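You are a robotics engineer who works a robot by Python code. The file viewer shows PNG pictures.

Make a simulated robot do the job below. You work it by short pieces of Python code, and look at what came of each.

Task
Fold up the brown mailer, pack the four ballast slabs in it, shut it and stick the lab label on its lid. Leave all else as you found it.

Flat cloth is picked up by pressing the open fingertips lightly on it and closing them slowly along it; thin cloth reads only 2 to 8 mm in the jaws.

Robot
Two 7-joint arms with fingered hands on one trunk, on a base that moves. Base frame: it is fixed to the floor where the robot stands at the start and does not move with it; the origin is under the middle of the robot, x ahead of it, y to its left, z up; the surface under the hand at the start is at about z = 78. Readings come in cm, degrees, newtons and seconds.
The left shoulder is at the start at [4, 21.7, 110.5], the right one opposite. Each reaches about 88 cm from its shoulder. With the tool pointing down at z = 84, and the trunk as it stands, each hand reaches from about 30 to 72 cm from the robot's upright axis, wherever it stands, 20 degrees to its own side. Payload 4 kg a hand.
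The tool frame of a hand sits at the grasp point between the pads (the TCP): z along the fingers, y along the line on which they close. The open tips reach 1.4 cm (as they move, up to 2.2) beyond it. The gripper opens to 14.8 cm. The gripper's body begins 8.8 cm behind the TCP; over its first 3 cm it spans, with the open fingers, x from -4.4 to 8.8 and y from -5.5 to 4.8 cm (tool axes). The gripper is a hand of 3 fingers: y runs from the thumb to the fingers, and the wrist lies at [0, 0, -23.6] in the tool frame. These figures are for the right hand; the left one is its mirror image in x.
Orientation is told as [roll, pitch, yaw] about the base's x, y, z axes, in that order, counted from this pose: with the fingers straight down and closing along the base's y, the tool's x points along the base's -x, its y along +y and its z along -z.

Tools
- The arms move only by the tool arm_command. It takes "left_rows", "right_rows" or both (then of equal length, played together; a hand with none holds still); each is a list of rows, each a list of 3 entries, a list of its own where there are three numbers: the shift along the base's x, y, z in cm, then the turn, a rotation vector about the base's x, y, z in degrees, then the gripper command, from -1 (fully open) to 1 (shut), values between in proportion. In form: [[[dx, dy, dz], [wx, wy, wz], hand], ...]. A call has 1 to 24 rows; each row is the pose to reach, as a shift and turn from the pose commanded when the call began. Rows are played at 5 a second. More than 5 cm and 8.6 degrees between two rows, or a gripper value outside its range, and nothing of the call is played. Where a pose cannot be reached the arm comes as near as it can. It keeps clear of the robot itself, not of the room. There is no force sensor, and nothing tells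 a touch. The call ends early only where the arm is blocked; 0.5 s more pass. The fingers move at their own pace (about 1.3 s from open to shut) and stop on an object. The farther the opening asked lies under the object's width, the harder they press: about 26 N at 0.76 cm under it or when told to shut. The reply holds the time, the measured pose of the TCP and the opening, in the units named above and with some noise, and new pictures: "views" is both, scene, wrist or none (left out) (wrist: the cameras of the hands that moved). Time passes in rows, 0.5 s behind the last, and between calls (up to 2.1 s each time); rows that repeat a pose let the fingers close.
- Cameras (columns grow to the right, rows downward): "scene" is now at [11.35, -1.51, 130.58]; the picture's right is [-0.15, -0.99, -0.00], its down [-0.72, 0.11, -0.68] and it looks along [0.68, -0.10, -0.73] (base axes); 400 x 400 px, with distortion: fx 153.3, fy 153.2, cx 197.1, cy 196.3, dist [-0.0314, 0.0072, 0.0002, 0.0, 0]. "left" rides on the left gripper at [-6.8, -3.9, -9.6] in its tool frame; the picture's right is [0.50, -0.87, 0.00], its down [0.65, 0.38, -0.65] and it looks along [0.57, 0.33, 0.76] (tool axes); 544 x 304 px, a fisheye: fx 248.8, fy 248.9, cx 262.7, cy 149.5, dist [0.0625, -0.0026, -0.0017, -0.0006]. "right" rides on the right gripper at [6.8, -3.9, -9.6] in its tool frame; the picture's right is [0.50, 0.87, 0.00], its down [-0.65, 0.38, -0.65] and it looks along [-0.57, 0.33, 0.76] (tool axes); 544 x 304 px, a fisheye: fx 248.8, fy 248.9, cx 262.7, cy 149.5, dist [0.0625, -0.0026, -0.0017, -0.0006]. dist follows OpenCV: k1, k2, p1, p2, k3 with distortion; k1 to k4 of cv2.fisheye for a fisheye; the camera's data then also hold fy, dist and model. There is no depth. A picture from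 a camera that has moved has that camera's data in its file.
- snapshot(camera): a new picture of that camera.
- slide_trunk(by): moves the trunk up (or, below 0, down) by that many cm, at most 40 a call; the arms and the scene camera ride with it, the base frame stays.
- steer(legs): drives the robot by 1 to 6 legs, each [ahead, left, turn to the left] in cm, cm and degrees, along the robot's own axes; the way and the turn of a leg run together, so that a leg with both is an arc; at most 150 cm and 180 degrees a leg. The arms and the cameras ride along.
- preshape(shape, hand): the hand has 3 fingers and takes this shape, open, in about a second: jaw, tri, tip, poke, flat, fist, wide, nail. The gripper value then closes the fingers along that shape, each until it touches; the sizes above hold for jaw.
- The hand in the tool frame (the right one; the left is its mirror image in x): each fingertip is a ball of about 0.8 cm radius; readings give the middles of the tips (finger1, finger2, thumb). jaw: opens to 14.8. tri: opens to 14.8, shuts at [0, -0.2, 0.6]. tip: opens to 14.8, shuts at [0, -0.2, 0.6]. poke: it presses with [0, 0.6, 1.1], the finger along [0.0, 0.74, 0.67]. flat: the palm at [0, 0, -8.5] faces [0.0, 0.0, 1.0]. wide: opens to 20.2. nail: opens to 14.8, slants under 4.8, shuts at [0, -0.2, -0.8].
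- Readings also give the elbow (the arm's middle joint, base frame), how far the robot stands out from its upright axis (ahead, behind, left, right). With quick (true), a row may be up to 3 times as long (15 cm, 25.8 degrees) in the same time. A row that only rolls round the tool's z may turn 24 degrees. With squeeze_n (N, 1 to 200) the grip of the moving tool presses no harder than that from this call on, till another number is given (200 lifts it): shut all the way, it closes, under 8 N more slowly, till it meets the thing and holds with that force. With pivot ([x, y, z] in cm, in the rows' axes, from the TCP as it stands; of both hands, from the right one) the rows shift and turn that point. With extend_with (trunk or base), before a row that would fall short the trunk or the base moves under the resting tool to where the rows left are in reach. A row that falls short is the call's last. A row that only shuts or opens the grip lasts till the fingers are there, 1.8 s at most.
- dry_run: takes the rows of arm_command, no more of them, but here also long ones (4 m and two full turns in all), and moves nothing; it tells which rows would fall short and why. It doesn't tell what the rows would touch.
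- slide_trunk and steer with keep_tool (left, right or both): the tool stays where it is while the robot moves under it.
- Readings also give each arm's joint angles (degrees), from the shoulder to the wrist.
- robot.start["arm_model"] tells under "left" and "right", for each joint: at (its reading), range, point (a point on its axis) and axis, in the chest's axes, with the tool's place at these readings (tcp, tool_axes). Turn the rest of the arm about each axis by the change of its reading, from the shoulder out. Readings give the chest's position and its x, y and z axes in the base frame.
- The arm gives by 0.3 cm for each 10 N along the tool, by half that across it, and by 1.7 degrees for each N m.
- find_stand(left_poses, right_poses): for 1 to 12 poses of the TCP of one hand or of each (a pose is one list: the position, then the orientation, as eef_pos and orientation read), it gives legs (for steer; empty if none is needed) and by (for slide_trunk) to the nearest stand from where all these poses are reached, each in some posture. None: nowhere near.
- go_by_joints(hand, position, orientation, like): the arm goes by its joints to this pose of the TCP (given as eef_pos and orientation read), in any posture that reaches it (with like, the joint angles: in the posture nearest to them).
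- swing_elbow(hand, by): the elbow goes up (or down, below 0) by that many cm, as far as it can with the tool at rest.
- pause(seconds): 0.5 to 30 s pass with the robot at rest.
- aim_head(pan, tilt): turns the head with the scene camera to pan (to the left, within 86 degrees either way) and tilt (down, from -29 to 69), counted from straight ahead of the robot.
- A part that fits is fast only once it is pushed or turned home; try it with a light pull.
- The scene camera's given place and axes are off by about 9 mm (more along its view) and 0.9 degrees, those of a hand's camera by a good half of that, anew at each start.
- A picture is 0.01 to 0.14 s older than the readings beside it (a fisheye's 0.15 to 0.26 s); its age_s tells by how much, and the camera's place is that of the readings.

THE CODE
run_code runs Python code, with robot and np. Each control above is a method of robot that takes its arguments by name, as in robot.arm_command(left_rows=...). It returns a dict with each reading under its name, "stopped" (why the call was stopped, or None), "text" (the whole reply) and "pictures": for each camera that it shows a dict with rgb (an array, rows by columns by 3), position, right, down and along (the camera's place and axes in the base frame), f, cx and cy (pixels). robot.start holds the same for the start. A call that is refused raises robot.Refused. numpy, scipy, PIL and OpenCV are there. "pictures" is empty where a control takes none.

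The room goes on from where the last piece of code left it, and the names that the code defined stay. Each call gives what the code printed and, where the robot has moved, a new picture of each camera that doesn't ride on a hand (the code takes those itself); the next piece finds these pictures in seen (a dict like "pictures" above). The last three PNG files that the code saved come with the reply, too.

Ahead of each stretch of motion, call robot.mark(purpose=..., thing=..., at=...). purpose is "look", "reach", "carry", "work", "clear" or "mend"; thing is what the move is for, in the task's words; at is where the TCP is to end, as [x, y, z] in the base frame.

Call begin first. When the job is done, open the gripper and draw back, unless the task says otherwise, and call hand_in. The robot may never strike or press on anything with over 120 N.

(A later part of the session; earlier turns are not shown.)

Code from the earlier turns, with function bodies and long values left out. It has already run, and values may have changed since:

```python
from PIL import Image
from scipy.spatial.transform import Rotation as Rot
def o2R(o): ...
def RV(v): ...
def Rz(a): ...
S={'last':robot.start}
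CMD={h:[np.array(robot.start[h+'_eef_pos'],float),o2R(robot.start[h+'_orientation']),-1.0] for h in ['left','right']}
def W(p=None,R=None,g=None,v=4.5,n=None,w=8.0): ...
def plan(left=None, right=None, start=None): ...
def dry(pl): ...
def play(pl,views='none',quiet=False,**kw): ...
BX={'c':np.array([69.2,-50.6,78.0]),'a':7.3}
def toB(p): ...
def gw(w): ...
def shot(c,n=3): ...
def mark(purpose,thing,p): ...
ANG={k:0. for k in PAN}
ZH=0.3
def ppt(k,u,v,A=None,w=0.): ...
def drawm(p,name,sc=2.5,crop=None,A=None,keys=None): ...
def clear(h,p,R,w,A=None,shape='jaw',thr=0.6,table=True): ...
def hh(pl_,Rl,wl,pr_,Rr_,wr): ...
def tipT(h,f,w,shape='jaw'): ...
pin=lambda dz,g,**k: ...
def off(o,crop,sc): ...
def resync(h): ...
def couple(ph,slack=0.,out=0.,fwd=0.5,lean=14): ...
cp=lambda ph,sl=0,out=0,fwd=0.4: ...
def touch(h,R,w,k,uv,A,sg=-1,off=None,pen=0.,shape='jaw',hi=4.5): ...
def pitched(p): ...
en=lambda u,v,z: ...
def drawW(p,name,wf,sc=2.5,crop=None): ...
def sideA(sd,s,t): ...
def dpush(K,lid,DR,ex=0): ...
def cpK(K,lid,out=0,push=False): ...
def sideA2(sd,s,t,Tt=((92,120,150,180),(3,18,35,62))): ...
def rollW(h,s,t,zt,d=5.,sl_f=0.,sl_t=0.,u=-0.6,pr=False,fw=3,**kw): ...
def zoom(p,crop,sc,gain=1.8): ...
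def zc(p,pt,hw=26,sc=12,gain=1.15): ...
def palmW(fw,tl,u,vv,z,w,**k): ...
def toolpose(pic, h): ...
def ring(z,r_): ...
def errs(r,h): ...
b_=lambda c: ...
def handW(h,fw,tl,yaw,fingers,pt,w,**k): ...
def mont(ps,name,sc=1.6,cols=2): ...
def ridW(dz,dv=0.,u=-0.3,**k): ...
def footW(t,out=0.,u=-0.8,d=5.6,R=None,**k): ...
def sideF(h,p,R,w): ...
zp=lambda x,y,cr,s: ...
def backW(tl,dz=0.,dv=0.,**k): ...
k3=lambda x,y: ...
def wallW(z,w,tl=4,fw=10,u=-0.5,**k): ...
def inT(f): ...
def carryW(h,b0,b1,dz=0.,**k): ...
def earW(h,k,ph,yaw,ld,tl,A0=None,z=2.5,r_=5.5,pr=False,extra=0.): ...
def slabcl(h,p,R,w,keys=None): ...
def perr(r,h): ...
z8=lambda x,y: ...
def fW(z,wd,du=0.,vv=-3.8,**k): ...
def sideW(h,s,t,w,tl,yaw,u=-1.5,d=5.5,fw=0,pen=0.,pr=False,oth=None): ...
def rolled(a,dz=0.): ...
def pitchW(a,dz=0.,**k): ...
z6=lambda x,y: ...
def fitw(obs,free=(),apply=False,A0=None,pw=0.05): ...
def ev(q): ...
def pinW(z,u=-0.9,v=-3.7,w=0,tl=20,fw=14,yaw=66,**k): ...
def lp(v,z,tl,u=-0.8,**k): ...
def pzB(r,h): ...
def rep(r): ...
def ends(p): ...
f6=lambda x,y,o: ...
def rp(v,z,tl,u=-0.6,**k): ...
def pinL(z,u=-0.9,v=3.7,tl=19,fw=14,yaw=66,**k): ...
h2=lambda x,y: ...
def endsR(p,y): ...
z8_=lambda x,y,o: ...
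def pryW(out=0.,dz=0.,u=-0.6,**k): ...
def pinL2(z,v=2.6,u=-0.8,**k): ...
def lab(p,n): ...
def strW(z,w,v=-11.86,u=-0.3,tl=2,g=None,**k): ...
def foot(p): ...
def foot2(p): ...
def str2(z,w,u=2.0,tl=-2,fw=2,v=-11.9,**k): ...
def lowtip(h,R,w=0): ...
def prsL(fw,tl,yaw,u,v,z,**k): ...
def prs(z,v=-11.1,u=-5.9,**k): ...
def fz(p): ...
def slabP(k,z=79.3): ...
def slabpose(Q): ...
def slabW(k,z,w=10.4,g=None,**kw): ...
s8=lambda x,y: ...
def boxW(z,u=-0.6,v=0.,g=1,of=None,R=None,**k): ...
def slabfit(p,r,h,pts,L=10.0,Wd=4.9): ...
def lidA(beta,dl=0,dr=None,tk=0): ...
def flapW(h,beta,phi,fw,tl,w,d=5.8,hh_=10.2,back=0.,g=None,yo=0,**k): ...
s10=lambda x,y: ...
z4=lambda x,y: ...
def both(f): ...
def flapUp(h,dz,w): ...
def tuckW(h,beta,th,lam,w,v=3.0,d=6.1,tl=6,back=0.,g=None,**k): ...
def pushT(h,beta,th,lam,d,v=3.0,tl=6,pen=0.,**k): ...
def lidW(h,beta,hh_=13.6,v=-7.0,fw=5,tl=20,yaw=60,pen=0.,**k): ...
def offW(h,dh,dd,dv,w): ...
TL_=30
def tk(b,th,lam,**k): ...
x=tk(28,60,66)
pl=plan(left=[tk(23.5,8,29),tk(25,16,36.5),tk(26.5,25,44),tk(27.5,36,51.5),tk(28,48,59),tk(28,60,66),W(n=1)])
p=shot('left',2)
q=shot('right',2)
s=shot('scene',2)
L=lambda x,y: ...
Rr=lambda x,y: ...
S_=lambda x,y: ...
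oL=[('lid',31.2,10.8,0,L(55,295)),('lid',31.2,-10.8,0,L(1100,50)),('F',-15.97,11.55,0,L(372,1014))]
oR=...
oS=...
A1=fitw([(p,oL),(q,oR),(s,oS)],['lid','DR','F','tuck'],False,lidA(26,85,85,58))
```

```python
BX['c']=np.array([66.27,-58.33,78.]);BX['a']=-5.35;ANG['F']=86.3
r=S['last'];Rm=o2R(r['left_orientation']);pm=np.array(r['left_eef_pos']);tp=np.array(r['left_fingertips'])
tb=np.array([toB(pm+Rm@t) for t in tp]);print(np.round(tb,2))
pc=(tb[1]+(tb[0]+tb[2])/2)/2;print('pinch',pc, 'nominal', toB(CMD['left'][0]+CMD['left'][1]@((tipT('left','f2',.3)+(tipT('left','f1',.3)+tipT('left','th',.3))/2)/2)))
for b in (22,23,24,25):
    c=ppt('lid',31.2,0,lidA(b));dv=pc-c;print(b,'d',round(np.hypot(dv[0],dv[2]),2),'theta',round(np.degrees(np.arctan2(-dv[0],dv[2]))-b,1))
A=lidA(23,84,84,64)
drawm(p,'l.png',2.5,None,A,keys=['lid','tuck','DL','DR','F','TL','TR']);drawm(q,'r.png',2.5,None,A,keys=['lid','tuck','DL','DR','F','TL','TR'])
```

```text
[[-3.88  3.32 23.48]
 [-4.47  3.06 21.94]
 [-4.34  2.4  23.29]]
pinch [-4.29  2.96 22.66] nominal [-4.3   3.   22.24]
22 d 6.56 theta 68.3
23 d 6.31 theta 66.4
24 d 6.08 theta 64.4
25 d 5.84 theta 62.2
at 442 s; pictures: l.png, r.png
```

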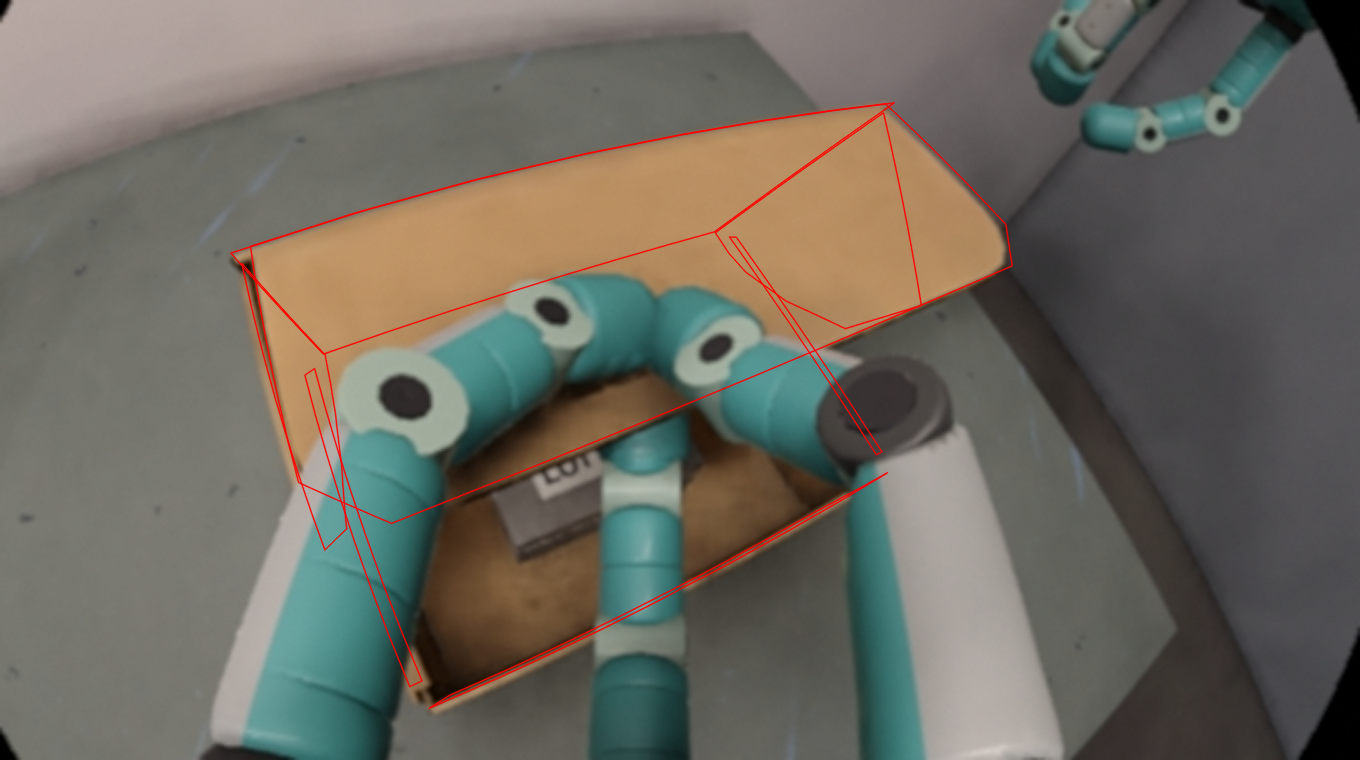

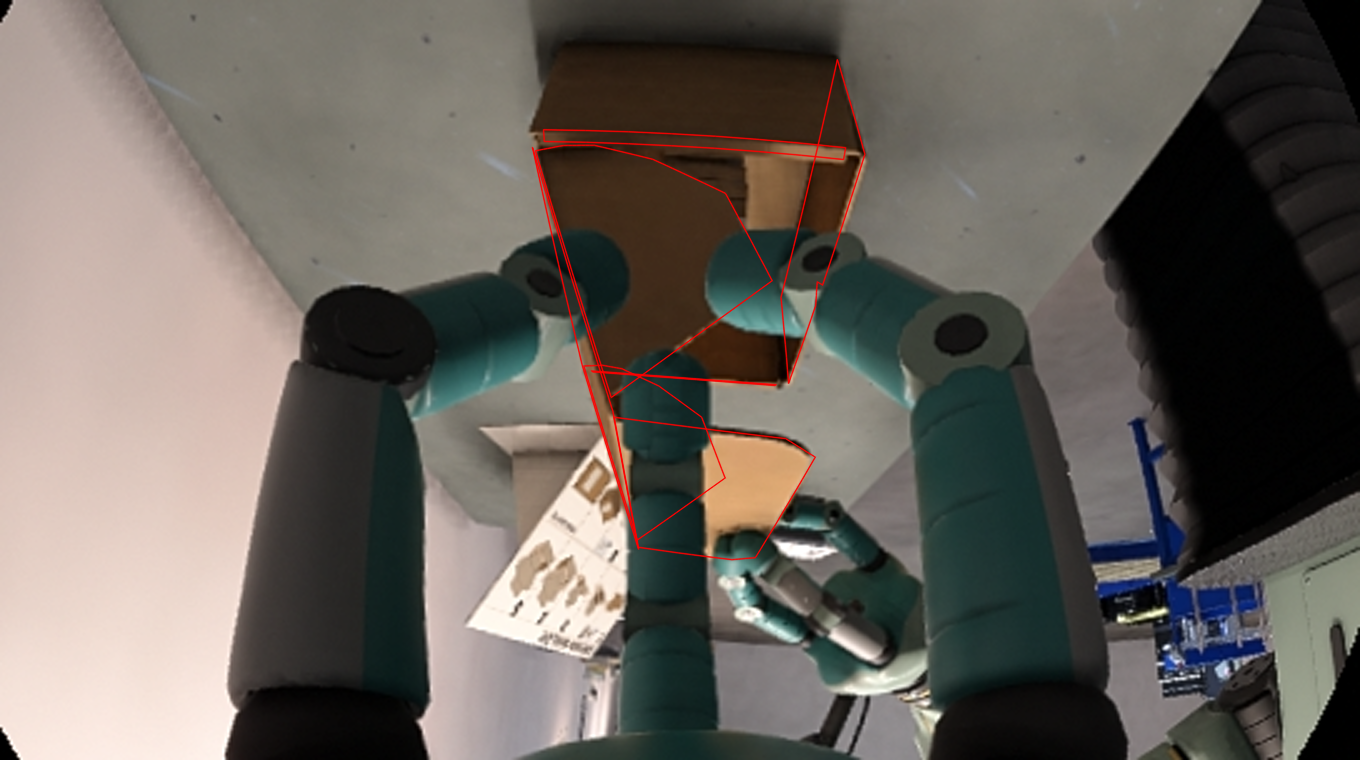

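```python
def tk(b,th,lam,**k): return tuckW('left',b,th,lam,0.3,tl=TL_,d=6.3,g=1,**k)
x=tk(28,100,87);mark('work','tuck flap of the mailer lid',x['p'])
pl=plan(left=[tk(25.5,74,72),tk(27,84,78),tk(27.5,93,83),tk(28,100,87),W(n=1)])
d=dry(pl)
if 'every row' in d['text']:
    r=play(pl)
    A=lidA(28,85,85,100);K_=['lid','tuck','DL','DR','F','TL','TR']
    p=shot('left',2);drawm(p,'l.png',2.5,None,A,keys=K_)
    q=shot('right',2);drawm(q,'r.png',2.5,None,A,keys=K_)
    s=shot('scene',2);drawm(s,'s.png',6,(130,110,290,250),A,keys=K_)
```

```text
5 rows; every row is in reach
left fingertips at the last pose, as now bent (base frame): [[62.6, -54.6, 97.1], [62.4, -54.9, 95.4], [62.1, -55.5, 96.8]]
t 443.4 stopped None
  left [ 61.9  -54.57  96.88] [-86.8, -59.0, 51.5] w 0.09 err [-0.06  0.04  0.46] 1.2 ('J', [93.4, 24.0, -132.0, 119.3, -16.3, -76.5, -87.4], 'elb', [41.39, -18.84, 115.25])
  right [ 64.31 -78.59 103.03] [5.6, -20.0, 53.8] w 1.94 err [ 0.05 -0.27  0.03] 0.3 ('J', [109.8, 52.6, -101.8, 90.6, -95.2, 89.9, 50.5], 'elb', [38.62, -102.98, 122.72])
at 443 s; pictures: scene, l.png, r.png, s.png
```

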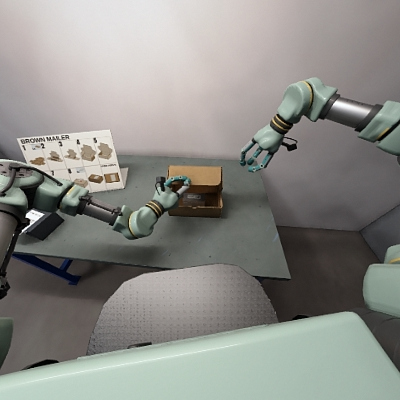

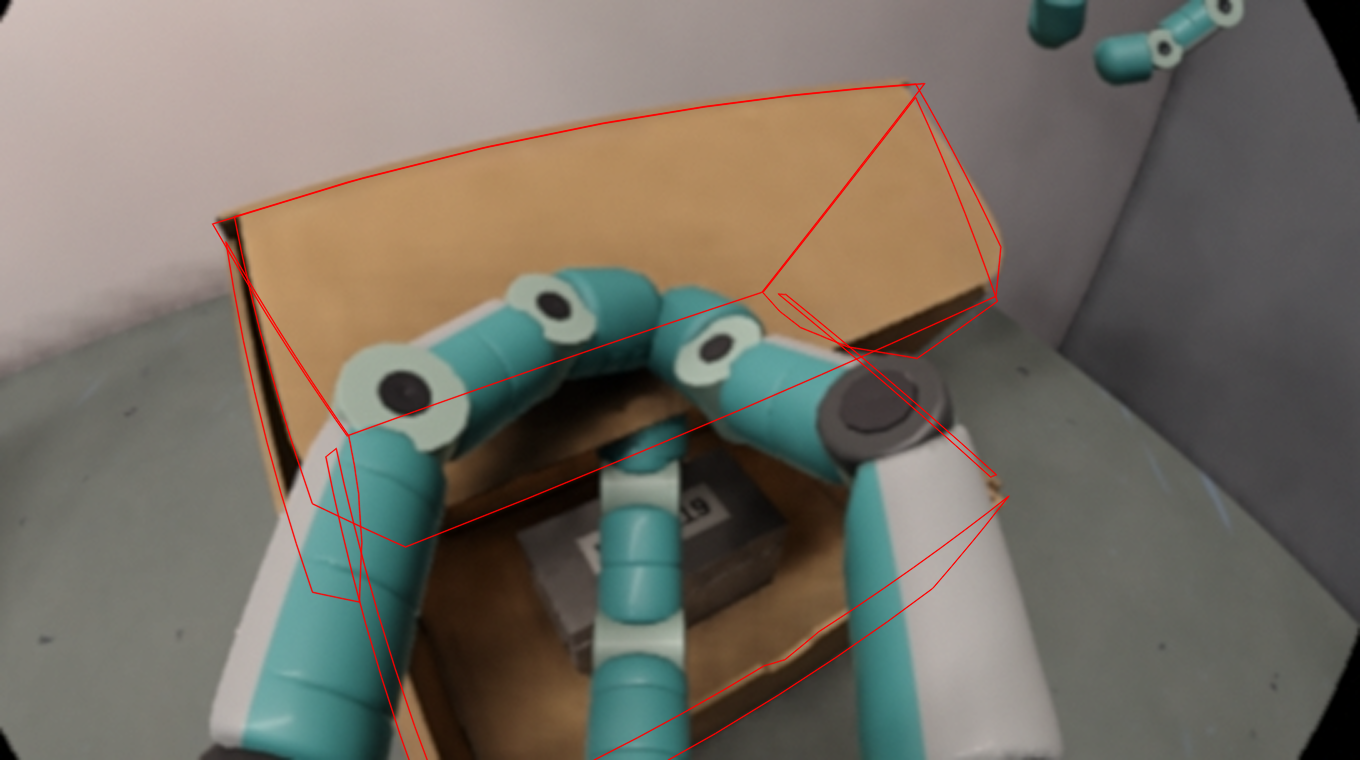

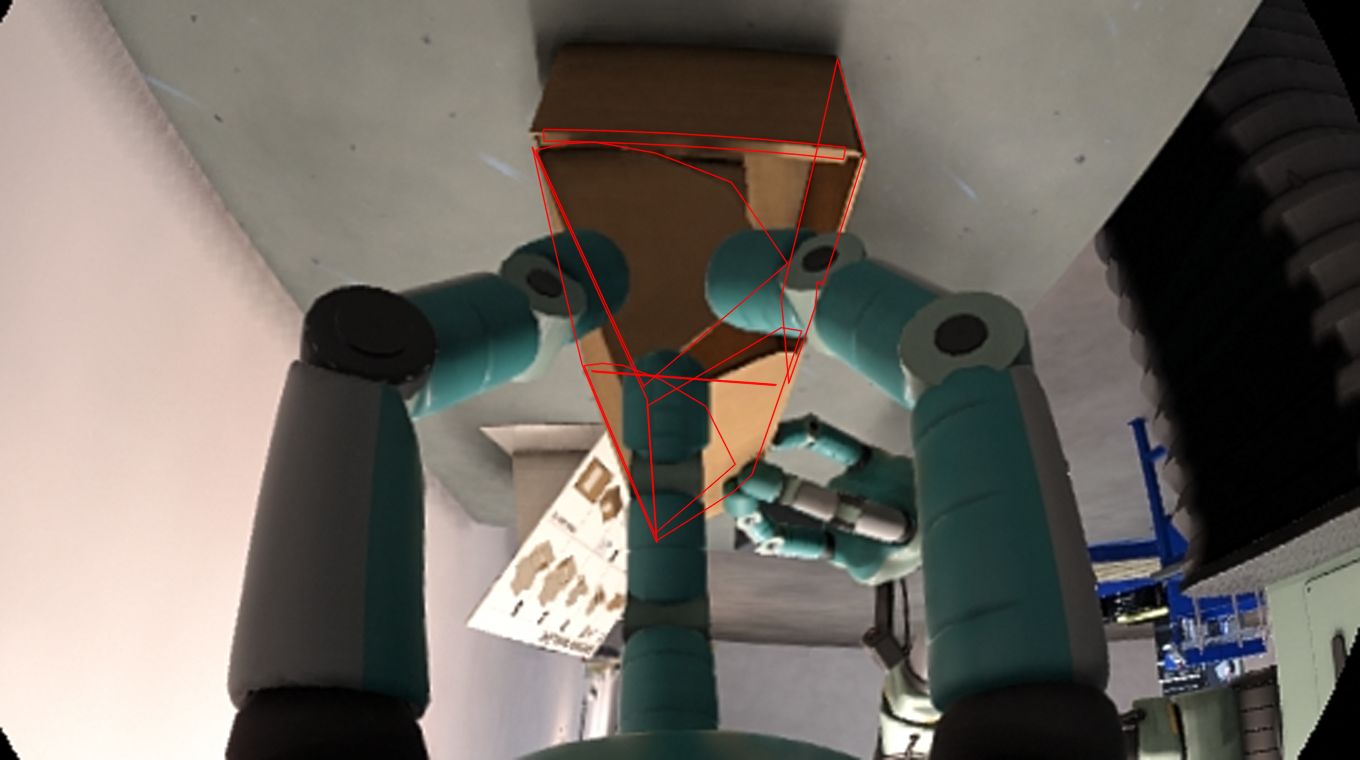

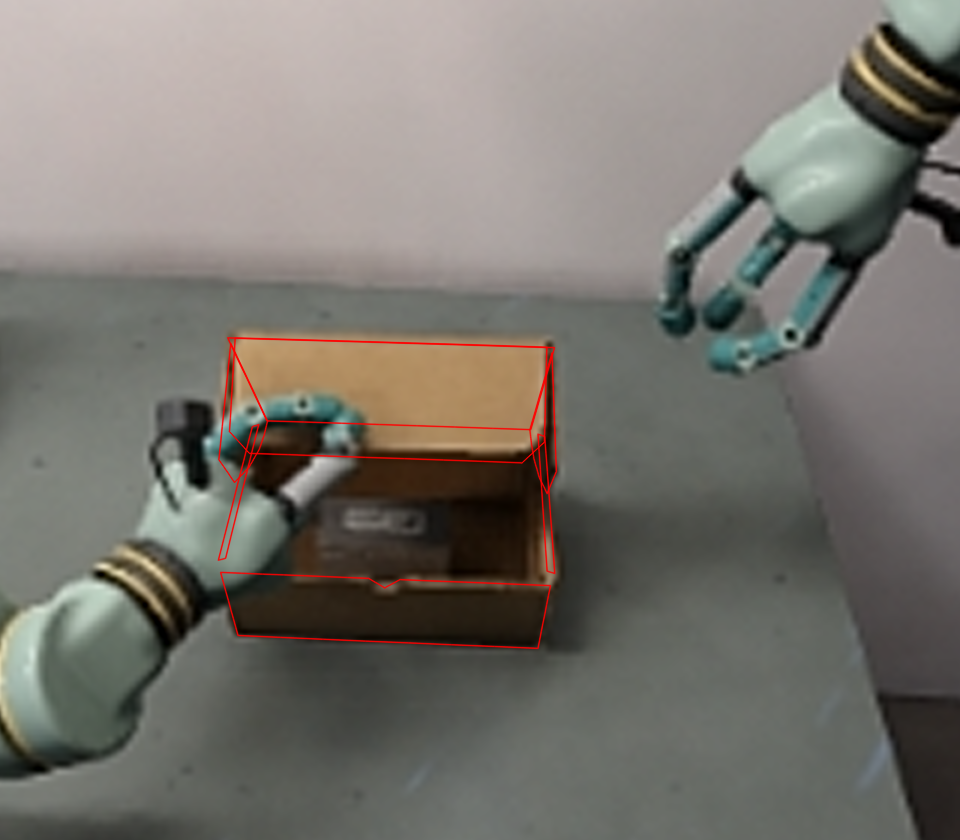

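```python
print('F top',ppt('F',-15.97,5,ANG),'ZH',ZH)
for b,th in ((40,75),(52,75),(56,98),(60,102),(62,102),(64,102),(70,99),(80,94),(90,89)): print(b,th,np.round(ppt('tuck',38.9,0,lidA(b,88,88,th)),2))
print([ (j['range']) for j in robot.start['arm_model']['left']['joints']] if 'joints' in robot.start['arm_model']['left'] else robot.start['arm_model']['left'])
for b in (36,40,46,52,62,75,90):
    A=lidA(b,88,88,90);R=handW('right',5,20,60,None,(0,0,0),0)['R'];p_,nm,dd=touch('right',R,0,'lid',(16.1+13.6,-7),A,hi=3.5)
    print(b,nm,dd,np.round(toB(p_),1),clear('right',p_,R,0,A,thr=0.8))
for lam in (55,62,70):
  for b,th,d in ((52,75,5.4),(56,98,5.3),(62,102,5.0),(66,101,4.6)):
    A=lidA(b,88,88,th);x=pushT('left',b,th,lam,d,tl=30);R=x['R'];p_,nm,dd=touch('left',R,0,'tuck',(31.2+d,3),A,hi=2.5)
    print(lam,(b,th),nm,dd,np.round(toB(p_),1),clear('left',p_,R,0,A,thr=1.0))
```

```text
F top [-8.23  5.    8.55] ZH 0.3
40 75 [-8.76  0.   17.01]
52 75 [-10.13   0.    13.36]
56 98 [-7.97  0.   10.22]
60 102 [-7.54  0.    8.92]
62 102 [-7.53  0.    8.38]
64 102 [-7.51  0.    7.85]
70 99 [-7.74  0.    6.3 ]
80 94 [-7.76  0.    3.66]
90 89 [-7.31  0.    1.  ]
{'at': [118.57, 6.81, -99.11, 71.52, -99.88, 115.24, -64.82], 'range': [[-66.0, 170.0], [-23.0, 147.0], [-147.0, 147.0], [2.0, 144.0], [-164.0, 164.0], [-164.0, 164.0], [-172.0, 172.0]], 'point': [[3.51, 14.82, 0.07], [3.51, 21.84, 0.06], [13.04, 23.15, 5.31], [35.82, 23.25, 17.3], [42.09, 16.59, 19.41], [50.5, -0.26, 20.83], [50.55, -0.27, 15.33]], 'axis': [[0.0, -1.0, 0.0016], [-0.4821, 0.0014, 0.8761], [-0.8699, -0.1193, -0.4785], [0.4596, 0.1558, -0.8744], [-0.4454, 0.8922, -0.0752], [0.3644, 0.7848, 0.5013], [-0.008, 0.0023, 1.0]], 'slides': [False, False, False, False, False, False, False], 'tcp': [50.69, -0.31, -2.74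], 'tool_axes': [[-1.0, 0.0, -0.008], [0.0, 1.0, -0.0023], [0.008, -0.0023, -1.0]]}
36 f1L1 2.07 [ 1.5 -7.2 21.5] {'lid:f1L1': 0.0, 'tuck:f1L1': 0.0, 'lid:f1tip': 0.5, 'tuck:f1L2': 0.7, 'lid:f1L2': 0.7}
40 f1L1 1.85 [ 0.5 -7.2 20.9] {'lid:f1L1': 0.0, 'tuck:f1L1': 0.0, 'lid:f1tip': 0.3, 'lid:f1L2': 0.8, 'tuck:f1L2': 0.8}
46 f1L1 1.72 [-0.7 -7.2 19.9] {'lid:f1L1': 0.0, 'tuck:f1L1': 0.0, 'lid:f1tip': 0.2, 'tuck:f1tip': 0.7}
52 f1L1 1.58 [-1.9 -7.2 18.9] {'lid:f1L1': 0.0, 'tuck:f1L1': 0.0, 'lid:f1tip': 0.1, 'tuck:f1tip': 0.6}
62 f1tip 1.42 [-3.5 -7.2 16.9] {'lid:f1tip': 0.0, 'lid:f1L1': 0.1, 'tuck:f1L1': 0.1, 'tuck:f1tip': 0.5, 'lid:f2tip': 0.7, 'lid:thtip': 0.8}
75 f1tip 1.29 [-4.9 -7.2 14. ] {'lid:f1tip': 0.0, 'lid:f1L1': 0.3, 'tuck:f1L1': 0.3, 'tuck:f1tip': 0.4, 'lid:thtip': 0.5, 'lid:f2tip': 0.6}
90 f1tip 1.12 [-5.7 -7.2 10.4] {'lid:f1tip': 0.0, 'lid:thtip': 0.1, 'tuck:f1tip': 0.3, 'lid:f2tip': 0.5, 'lid:f1L1': 0.6, 'tuck:f1L1': 0.6}
55 (52, 75) f2tip 1.17 [-9.4  3.3 16. ] {'tuck:f2tip': 0.0, 'tuck:f1tip': 0.1, 'tuck:f2L1': 0.4, 'tuck:f1L1': 0.5, 'tuck:thtip': 0.7}
55 (56, 98) f1tip 1.33 [-8.5  3.3 13.3] {'tuck:f1tip': 0.0, 'tuck:f1L1': 0.3, 'tuck:f2tip': 0.6, 'tuck:thtip': 0.7, 'tuck:f1L2': 1.0}
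55 (62, 102) f1tip 1.38 [-8.5  3.3 11.7] {'tuck:f1tip': 0.0, 'tuck:f1L1': 0.2, 'tuck:thtip': 0.7, 'tuck:f2tip': 0.7, 'tuck:f1L2': 0.8}
55 (66, 101) f1tip 1.4 [-8.7  3.3 11. ] {'tuck:f1tip': 0.0, 'tuck:f1L1': 0.2, 'F:f2tip': 0.6, 'tuck:thtip': 0.7, 'tuck:f1L2': 0.7, 'tuck:f2tip': 0.8}
62 (52, 75) f2tip 1.26 [-9.5  3.3 16. ] {'tuck:f2tip': 0.0, 'tuck:f1tip': 0.2, 'tuck:f2L1': 0.3, 'tuck:f1L1': 0.7, 'tuck:thtip': 0.8}
62 (56, 98) f1tip 1.29 [-8.5  3.3 13.2] {'tuck:f1tip': 0.0, 'tuck:f1L1': 0.3, 'tuck:f2tip': 0.4, 'tuck:thtip': 0.7}
62 (62, 102) f1tip 1.35 [-8.5  3.3 11.6] {'tuck:f1tip': 0.0, 'tuck:f1L1': 0.2, 'tuck:f2tip': 0.6, 'tuck:thtip': 0.7, 'tuck:f1L2': 0.9}
62 (66, 101) f1tip 1.36 [-8.7  3.3 10.9] {'tuck:f1tip': 0.0, 'tuck:f1L1': 0.2, 'F:f2tip': 0.6, 'tuck:f2tip': 0.7, 'tuck:thtip': 0.7, 'F:f2L1': 0.8, 'tuck:f1L2': 0.9}
70 (52, 75) f2tip 1.36 [-9.6  3.3 16. ] {'tuck:f2tip': 0.0, 'tuck:f2L1': 0.1, 'tuck:f1tip': 0.4, 'tuck:f1L1': 0.9, 'tuck:thtip': 1.0}
70 (56, 98) f1tip 1.23 [-8.5  3.3 13.1] {'tuck:f1tip': 0.0, 'tuck:f2tip': 0.2, 'tuck:f1L1': 0.4, 'tuck:thtip': 0.7, 'tuck:f2L1': 0.8}
70 (62, 102) f1tip 1.3 [-8.5  3.3 11.5] {'tuck:f1tip': 0.0, 'tuck:f1L1': 0.3, 'tuck:f2tip': 0.5, 'tuck:thtip': 0.7, 'F:f2L1': 0.9}
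70 (66, 101) f1tip 1.32 [-8.7  3.3 10.8] {'tuck:f1tip': 0.0, 'tuck:f1L1': 0.3, 'F:f2tip': 0.5, 'F:f2L1': 0.5, 'tuck:f2tip': 0.5, 'tuck:thtip': 0.7}
at 443 s; pictures: none, as the robot has not moved
```

```python
def lw(b,pen=0.,hh_=13.0,**k):
    fw=float(np.interp(b,[40,62],[-10,5]));return lidW('right',b,hh_=hh_,v=-7.0,fw=fw,tl=20,yaw=60,pen=pen,**k)
def shiftW(x,d,**k):
    y=dict(x);y['p']=x['p']+Rz(BX['a'])@np.array(d,float);y.update(k);return y
def chk2(pl,angs,thr=0.8):
    n=len(next(iter(pl.values())))
    for i in range(n):
        b,th=angs[min(i,len(angs)-1)];A=lidA(b,87,87,th);cur={h:(pl[h][i] if h in pl else CMD[h]) for h in ('left','right')};s=f'{i} {(b,th)}'
        for h in cur:
            p,R,g=cur[h];s+=f' | {h} {np.round(toB(p),1)} {clear(h,p,R,(1-g)*7.4,A,thr=thr)}'
        print(s,hh(cur['left'][0],cur['left'][1],(1-cur['left'][2])*7.4,cur['right'][0],cur['right'][1],(1-cur['right'][2])*7.4))
xl=tk(40,80,86)
Lw=[tk(31,96,87),tk(35,92,87),tk(38.5,88,87),tk(40,84,86),dict(xl,g=gw(2.2)),shiftW(xl,(-1.8,0,0.1),g=gw(2.2)),shiftW(xl,(-4.3,0,0.3),g=gw(2.2)),W(n=1)]
x40=lw(40.5)
Rw=[W(CMD['right'][0]*.7+.3*shiftW(x40,(3,0,3.5))['p'],None,1),shiftW(x40,(3,-4.6,3.5)),shiftW(x40,(2.2,-0.8,2.4)),shiftW(x40,(0.5,0,0.5)),x40,W(),W(),W()]
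Rw[0]['R']=RV(0.5*Rot.from_matrix(x40['R']@CMD['right'][1].T).as_rotvec(degrees=True))@CMD['right'][1] if 'Rot' in globals() else None
pl=plan(left=Lw,right=Rw);print(len(pl['left']))
chk2(pl,[(31,96),(33,94),(35,92),(38.5,88),(40,84),(40,80),(40,76),(40,73),(40,73)][-len(pl['left']):] if len(pl['left'])<=9 else [(30,96),(31,96),(33,94),(35,92),(38.5,88),(40,84),(40,80),(40,76),(40,73)]);d=dry(pl)
```

```text
9
0 (31, 96) | left [-5.4  3.3 18.1] {'tuck:f1tip': -0.6, 'tuck:f2tip': -0.5, 'tuck:f2L1': -0.3, 'tuck:thtip': -0.2, 'tuck:f1L1': -0.1} | right [  1.  -16.2  24.6] {} (17.8, 'thL1', 'f2L1')
1 (33, 94) | left [-5.8  3.3 17.8] {'tuck:f1tip': -0.6, 'tuck:f2tip': -0.5, 'tuck:f2L1': -0.3, 'tuck:thtip': -0.2, 'tuck:f1L1': -0.1} | right [  2.4 -14.   24.1] {} (16.6, 'thtip', 'f2L1')
2 (35, 92) | left [-6.3  3.3 17.5] {'tuck:f1tip': -0.6, 'tuck:f2tip': -0.5, 'tuck:f2L1': -0.3, 'tuck:thtip': -0.2, 'tuck:f1L1': -0.1} | right [  3.7 -11.8  23.6] {} (15.7, 'thtip', 'f2tip')
3 (38.5, 88) | left [-7.1  3.3 17. ] {'tuck:f1tip': -0.6, 'tuck:f2tip': -0.5, 'tuck:f2L1': -0.3, 'tuck:thtip': -0.2, 'tuck:f1L1': -0.1} | right [ 2.9 -8.  22.5] {} (12.8, 'thtip', 'f2tip')
4 (40, 84) | left [-7.5  3.3 17. ] {'tuck:f1tip': -0.6, 'tuck:f2tip': -0.5, 'tuck:f2L1': -0.2, 'tuck:thtip': -0.2, 'tuck:f1L1': -0.1} | right [ 1.2 -7.2 20.6] {'lid:f1L1': 0.6, 'tuck:f1L1': 0.6, 'lid:f1tip': 0.6} (10.9, 'thtip', 'f2tip')
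5 (40, 80) | left [-7.7  3.3 17.4] {'tuck:f1tip': -0.4, 'tuck:f1L1': 0.2, 'tuck:f2tip': 0.5, 'tuck:thtip': 0.5, 'tuck:f2L1': 0.8} | right [ 0.7 -7.2 20.1] {'lid:f1L1': -0.1, 'lid:f1tip': -0.1, 'tuck:f1L1': -0.1, 'tuck:f1L2': 0.6, 'lid:f1L2': 0.6, 'lid:f2tip': 0.7} (10.1, 'thtip', 'f2L1')
6 (40, 76) | left [-9.5  3.3 17.5] {'tuck:f1tip': 0.2, 'tuck:f2tip': 0.5, 'tuck:f1L1': 0.7} | right [ 0.7 -7.2 20.1] {'lid:f1L1': -0.1, 'lid:f1tip': -0.1, 'tuck:f1L1': -0.1, 'tuck:f1L2': 0.6, 'lid:f1L2': 0.6, 'lid:f2tip': 0.7} (11.5, 'thtip', 'f2L1')
7 (40, 73) | left [-12.    3.3  17.7] {} | right [ 0.7 -7.2 20.1] {'lid:f1L1': -0.1, 'lid:f1tip': -0.1, 'tuck:f1L1': -0.1, 'tuck:f1L2': 0.6, 'lid:f1L2': 0.6, 'lid:f2tip': 0.7} (13.5, 'thtip', 'f1L1')
8 (40, 73) | left [-12.    3.3  17.7] {} | right [ 0.7 -7.2 20.1] {'lid:f1L1': -0.1, 'lid:f1tip': -0.1, 'tuck:f1L1': -0.1, 'tuck:f1L2': 0.6, 'lid:f1L2': 0.6, 'lid:f2tip': 0.7} (13.5, 'thtip', 'f1L1')
9 rows; every row is in reach
left fingertips at the last pose, as now bent (base frame): [[55.2, -53.9, 96.5], [55.1, -54.2, 94.5], [54.7, -54.8, 96.0]]
right fingertips at the last pose, as now bent (base frame): [[64.6, -66.1, 97.5], [66.5, -63.8, 98.2], [67.7, -66.4, 97.0]]
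at 443 s; pictures: scene
```

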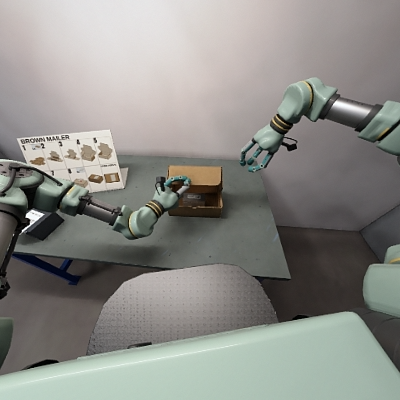

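```python
mark('work','mailer lid',xl['p'])
pl=plan(left=[tk(31,96,87),tk(35,92,87),tk(38.5,88,87),tk(40,85,86),tk(40,82,86),W(n=1)],right=Rw[:5]+[W()])
r=play(pl)
def look3(b,th,dl=87,dr=87):
    global p,q,s
    A=lidA(b,dl,dr,th);K_=['lid','tuck','DL','DR','F','TL','TR']
    p=shot('left',2);drawm(p,'l.png',2.5,None,A,keys=K_)
    q=shot('right',2);drawm(q,'r.png',2.5,None,A,keys=K_)
    s=shot('scene',2);drawm(s,'s.png',7,(135,130,275,250),A,keys=K_)
look3(40,80)
```

```text
t 445.4 stopped None
  left [ 58.87 -54.1   95.32] [-84.6, -58.4, 49.6] w 0.13 err [-0.11  0.23  0.12] 0.9 ('J', [87.6, 28.2, -126.9, 124.8, -15.9, -76.6, -96.0], 'elb', [40.09, -16.44, 111.33])
  right [ 66.38 -65.58  98.16] [18.5, -11.8, 51.0] w 0.0 err [ 0.07 -0.01  0.05] 0.3 ('J', [101.6, 30.8, -101.2, 70.0, -87.8, 95.4, 49.9], 'elb', [46.61, -90.86, 120.36])
at 445 s; pictures: scene, l.png, r.png, s.png
```

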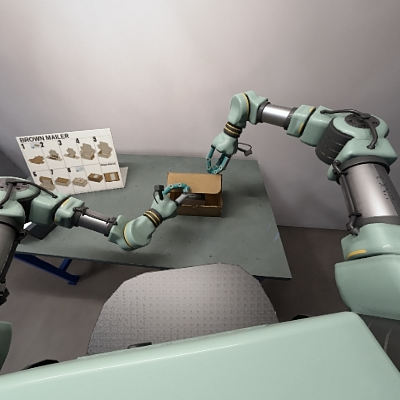

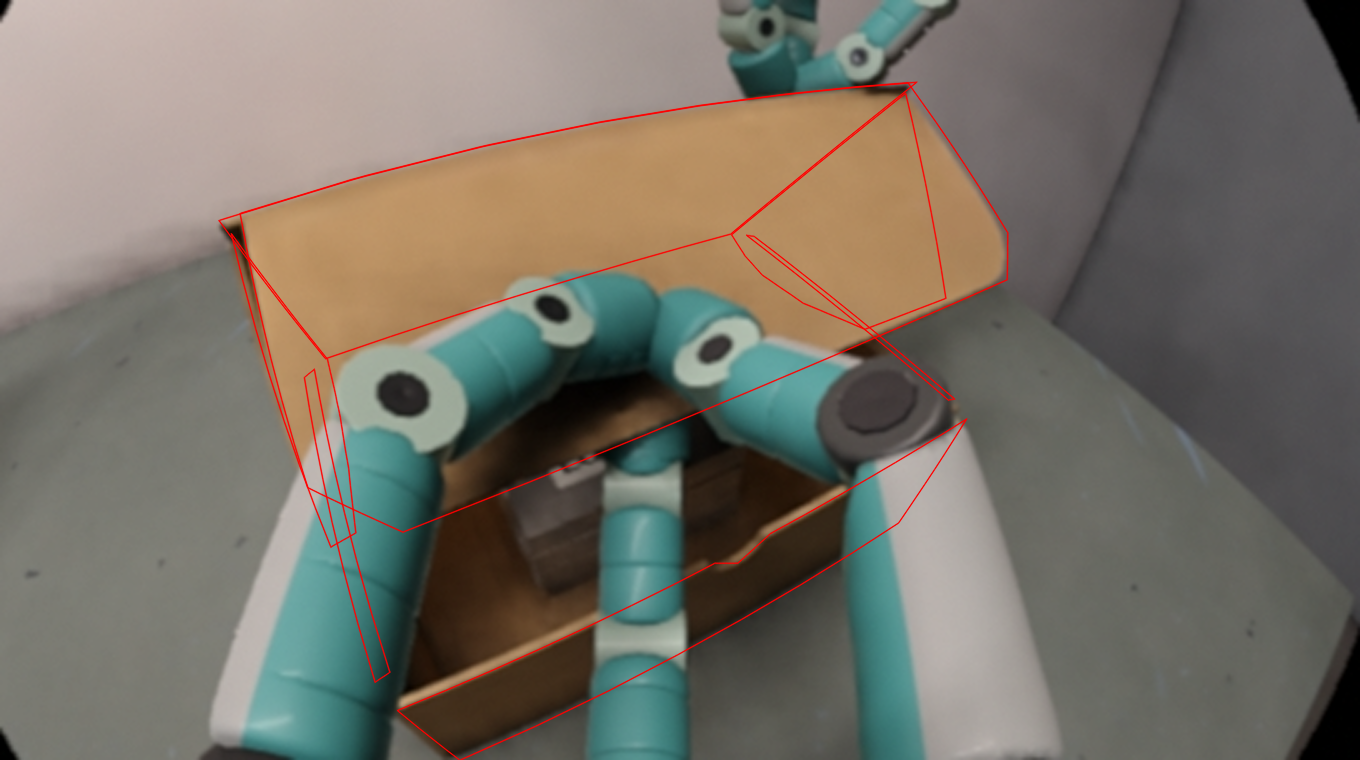

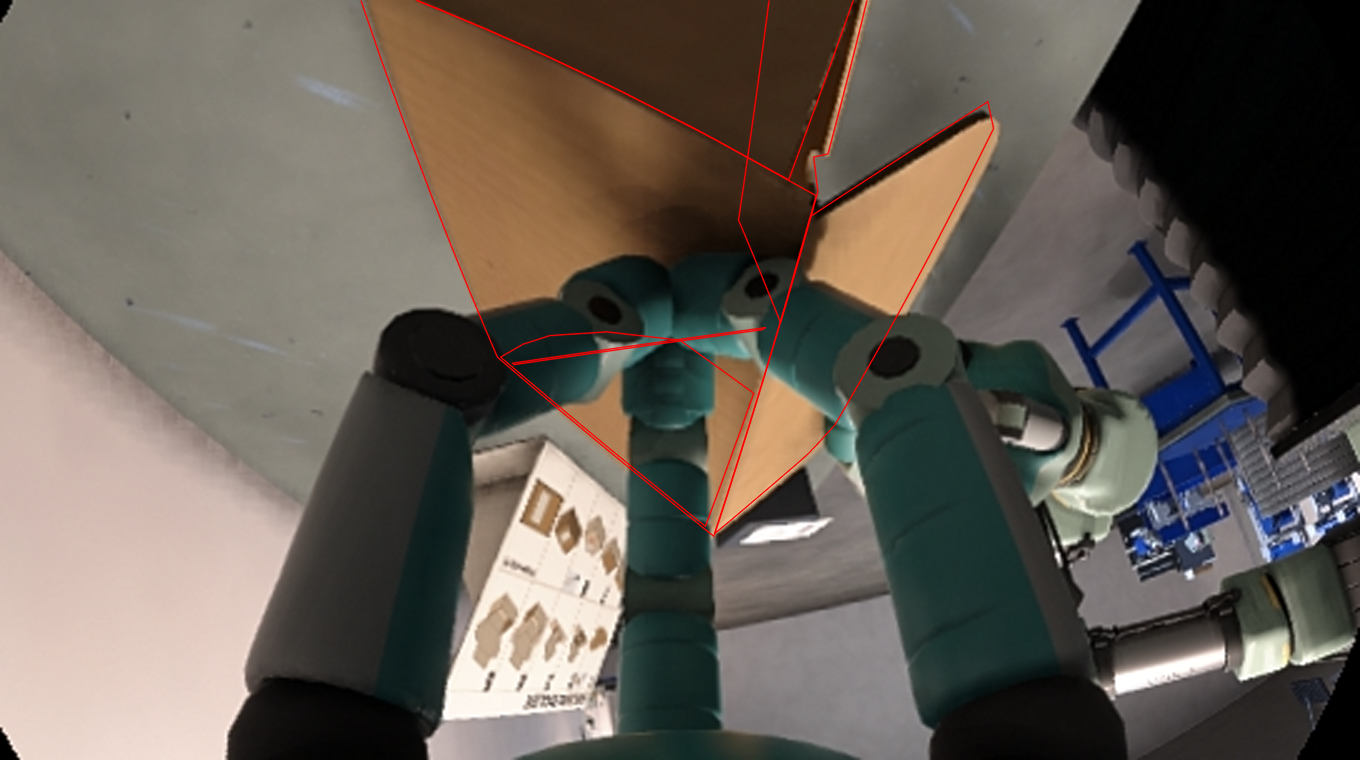

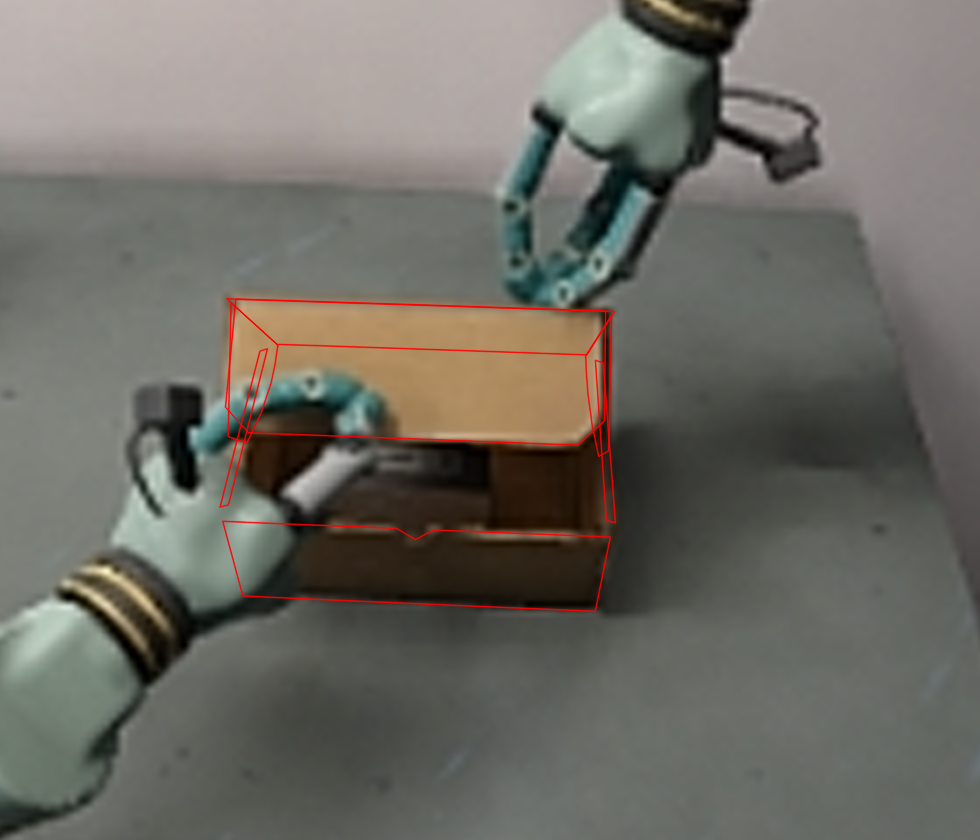

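```python
def pu(b,th,d=5.4,lam=66,pen=0.,**k): return pushT('left',b,th,lam,d,v=2.0,tl=30,pen=pen,**k)
xl=tk(40,79,86)
xp=pu(50,73,5.3,66,-1.3)
xm=pu(46,73,5.6,76,-2.4);xm['g']=gw(2.2)
Lw=[dict(xl,g=gw(2.2)),shiftW(xl,(-1.8,0,0.1),g=gw(2.2)),shiftW(xl,(-4.0,0,0.4),g=gw(2.2)),dict(xm,p=shiftW(xl,(-4.6,-.4,1.5))['p'],n=1,w=10),dict(pu(48,73,5.4,70,-2.2),g=gw(1.5)),xp,W(n=1)]
Rw=[W(),W(),W(),lw(43),lw(47),lw(50),W()]
pl=plan(left=Lw,right=Rw);print(len(pl['left']))
chk2(pl,[(40,78),(40,75),(40,73),(42,73),(44,73),(47,73),(50,73),(50,73)][-len(pl['left']):],thr=1.2);d=dry(pl)
```

```text
7
0 (40, 75) | left [-7.8  3.3 17.5] {'tuck:f1tip': -0.7, 'tuck:f1L1': -0.2, 'tuck:thtip': 0.1, 'tuck:f1L2': 0.8, 'tuck:thL1': 1.0, 'tuck:f2tip': 1.0} | right [ 0.7 -7.2 20.1] {'lid:f1L1': -0.1, 'lid:f1tip': -0.1, 'tuck:f1L1': -0.1, 'tuck:f1L2': 0.6, 'lid:f1L2': 0.6, 'lid:f2tip': 0.7, 'lid:thtip': 0.8} (10.1, 'thtip', 'f2L1')
1 (40, 73) | left [-9.6  3.3 17.6] {'tuck:f1tip': -0.1, 'tuck:f1L1': 0.4, 'tuck:thtip': 0.7, 'tuck:f2tip': 0.7} | right [ 0.7 -7.2 20.1] {'lid:f1L1': -0.1, 'lid:f1tip': -0.1, 'tuck:f1L1': -0.1, 'tuck:f1L2': 0.6, 'lid:f1L2': 0.6, 'lid:f2tip': 0.7, 'lid:thtip': 0.8} (11.5, 'thtip', 'f2L1')
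2 (42, 73) | left [-11.8   3.3  17.9] {} | right [ 0.7 -7.2 20.1] {'lid:f1L1': 0.4, 'lid:f1tip': 0.4, 'tuck:f1L1': 0.4, 'lid:f1L2': 1.0, 'tuck:f1L2': 1.0, 'lid:f2tip': 1.2} (13.3, 'thtip', 'f1L1')
3 (44, 73) | left [-12.4   2.9  19. ] {} | right [ 0.2 -7.2 19.8] {'lid:f1tip': 0.3, 'lid:f1L1': 0.3, 'tuck:f1L1': 0.3, 'lid:f1L2': 0.9, 'tuck:f1L2': 0.9, 'lid:f2tip': 1.0, 'lid:thtip': 1.1} (12.9, 'thtip', 'f2L1')
4 (47, 73) | left [-10.3   2.3  19.3] {} | right [-0.5 -7.2 19.2] {'lid:f1tip': 0.0, 'lid:f1L1': 0.0, 'tuck:f1L1': 0.1, 'lid:f1L2': 0.8, 'tuck:f1L2': 0.8, 'lid:f2tip': 0.8, 'lid:thtip': 0.9} (9.9, 'thtip', 'f2L1')
5 (50, 73) | left [-10.    2.3  18. ] {} | right [-1.1 -7.2 18.7] {'lid:f1tip': 0.0, 'lid:f1L1': 0.1, 'tuck:f1L1': 0.1, 'lid:f2tip': 0.8, 'tuck:f1L2': 0.8, 'lid:f1L2': 0.8, 'lid:thtip': 0.9} (9.5, 'thtip', 'f2L1')
6 (50, 73) | left [-10.    2.3  18. ] {} | right [-1.1 -7.2 18.7] {'lid:f1tip': 0.0, 'lid:f1L1': 0.1, 'tuck:f1L1': 0.1, 'lid:f2tip': 0.8, 'tuck:f1L2': 0.8, 'lid:f1L2': 0.8, 'lid:thtip': 0.9} (9.5, 'thtip', 'f2L1')
7 rows; every row is in reach
left fingertips at the last pose, as now bent (base frame): [[57.3, -55.0, 96.4], [56.6, -55.4, 94.7], [56.8, -56.0, 96.2]]
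right fingertips at the last pose, as now bent (base frame): [[63.9, -65.5, 96.1], [64.7, -64.7, 96.4], [65.0, -65.6, 96.0]]
at 445 s; pictures: scene
```

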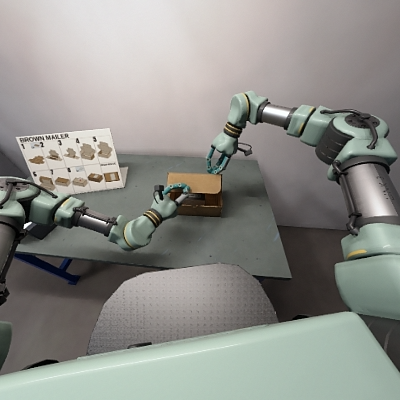

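```python
xm=pu(46,73,5.6,78.5,-2.4);xm['g']=gw(2.2)
Lw=[dict(xl,g=gw(2.2)),shiftW(xl,(-1.8,0,0.1),g=gw(2.2)),shiftW(xl,(-4.0,0,0.4),g=gw(2.2)),dict(xm,p=shiftW(xl,(-4.6,-.4,1.5))['p']),dict(pu(48,73,5.4,71.5,-2.4),g=gw(2.0)),xp,W(n=1)]
pl=plan(left=Lw,right=Rw);print(len(pl['left']))
mark('reach','tuck flap of the mailer lid',xp['p'])
r=play(pl);look3(50,73,88,88)
```

```text
7
t 448.2 stopped None
  left [ 56.37 -55.06  95.94] [-61.4, -43.7, 31.6] w 0.01 err [-0.14  0.05 -0.02] 0.4 ('J', [97.3, 27.7, -124.1, 132.5, 9.7, -68.3, -99.0], 'elb', [40.54, -16.76, 117.68])
  right [ 64.39 -65.36  96.78] [13.0, -15.4, 52.3] w 0.0 err [-0.14  0.04  0.05] 0.2 ('J', [100.4, 36.0, -100.0, 84.5, -92.7, 85.2, 61.9], 'elb', [45.04, -93.92, 120.22])
at 448 s; pictures: scene, l.png, r.png, s.png
```

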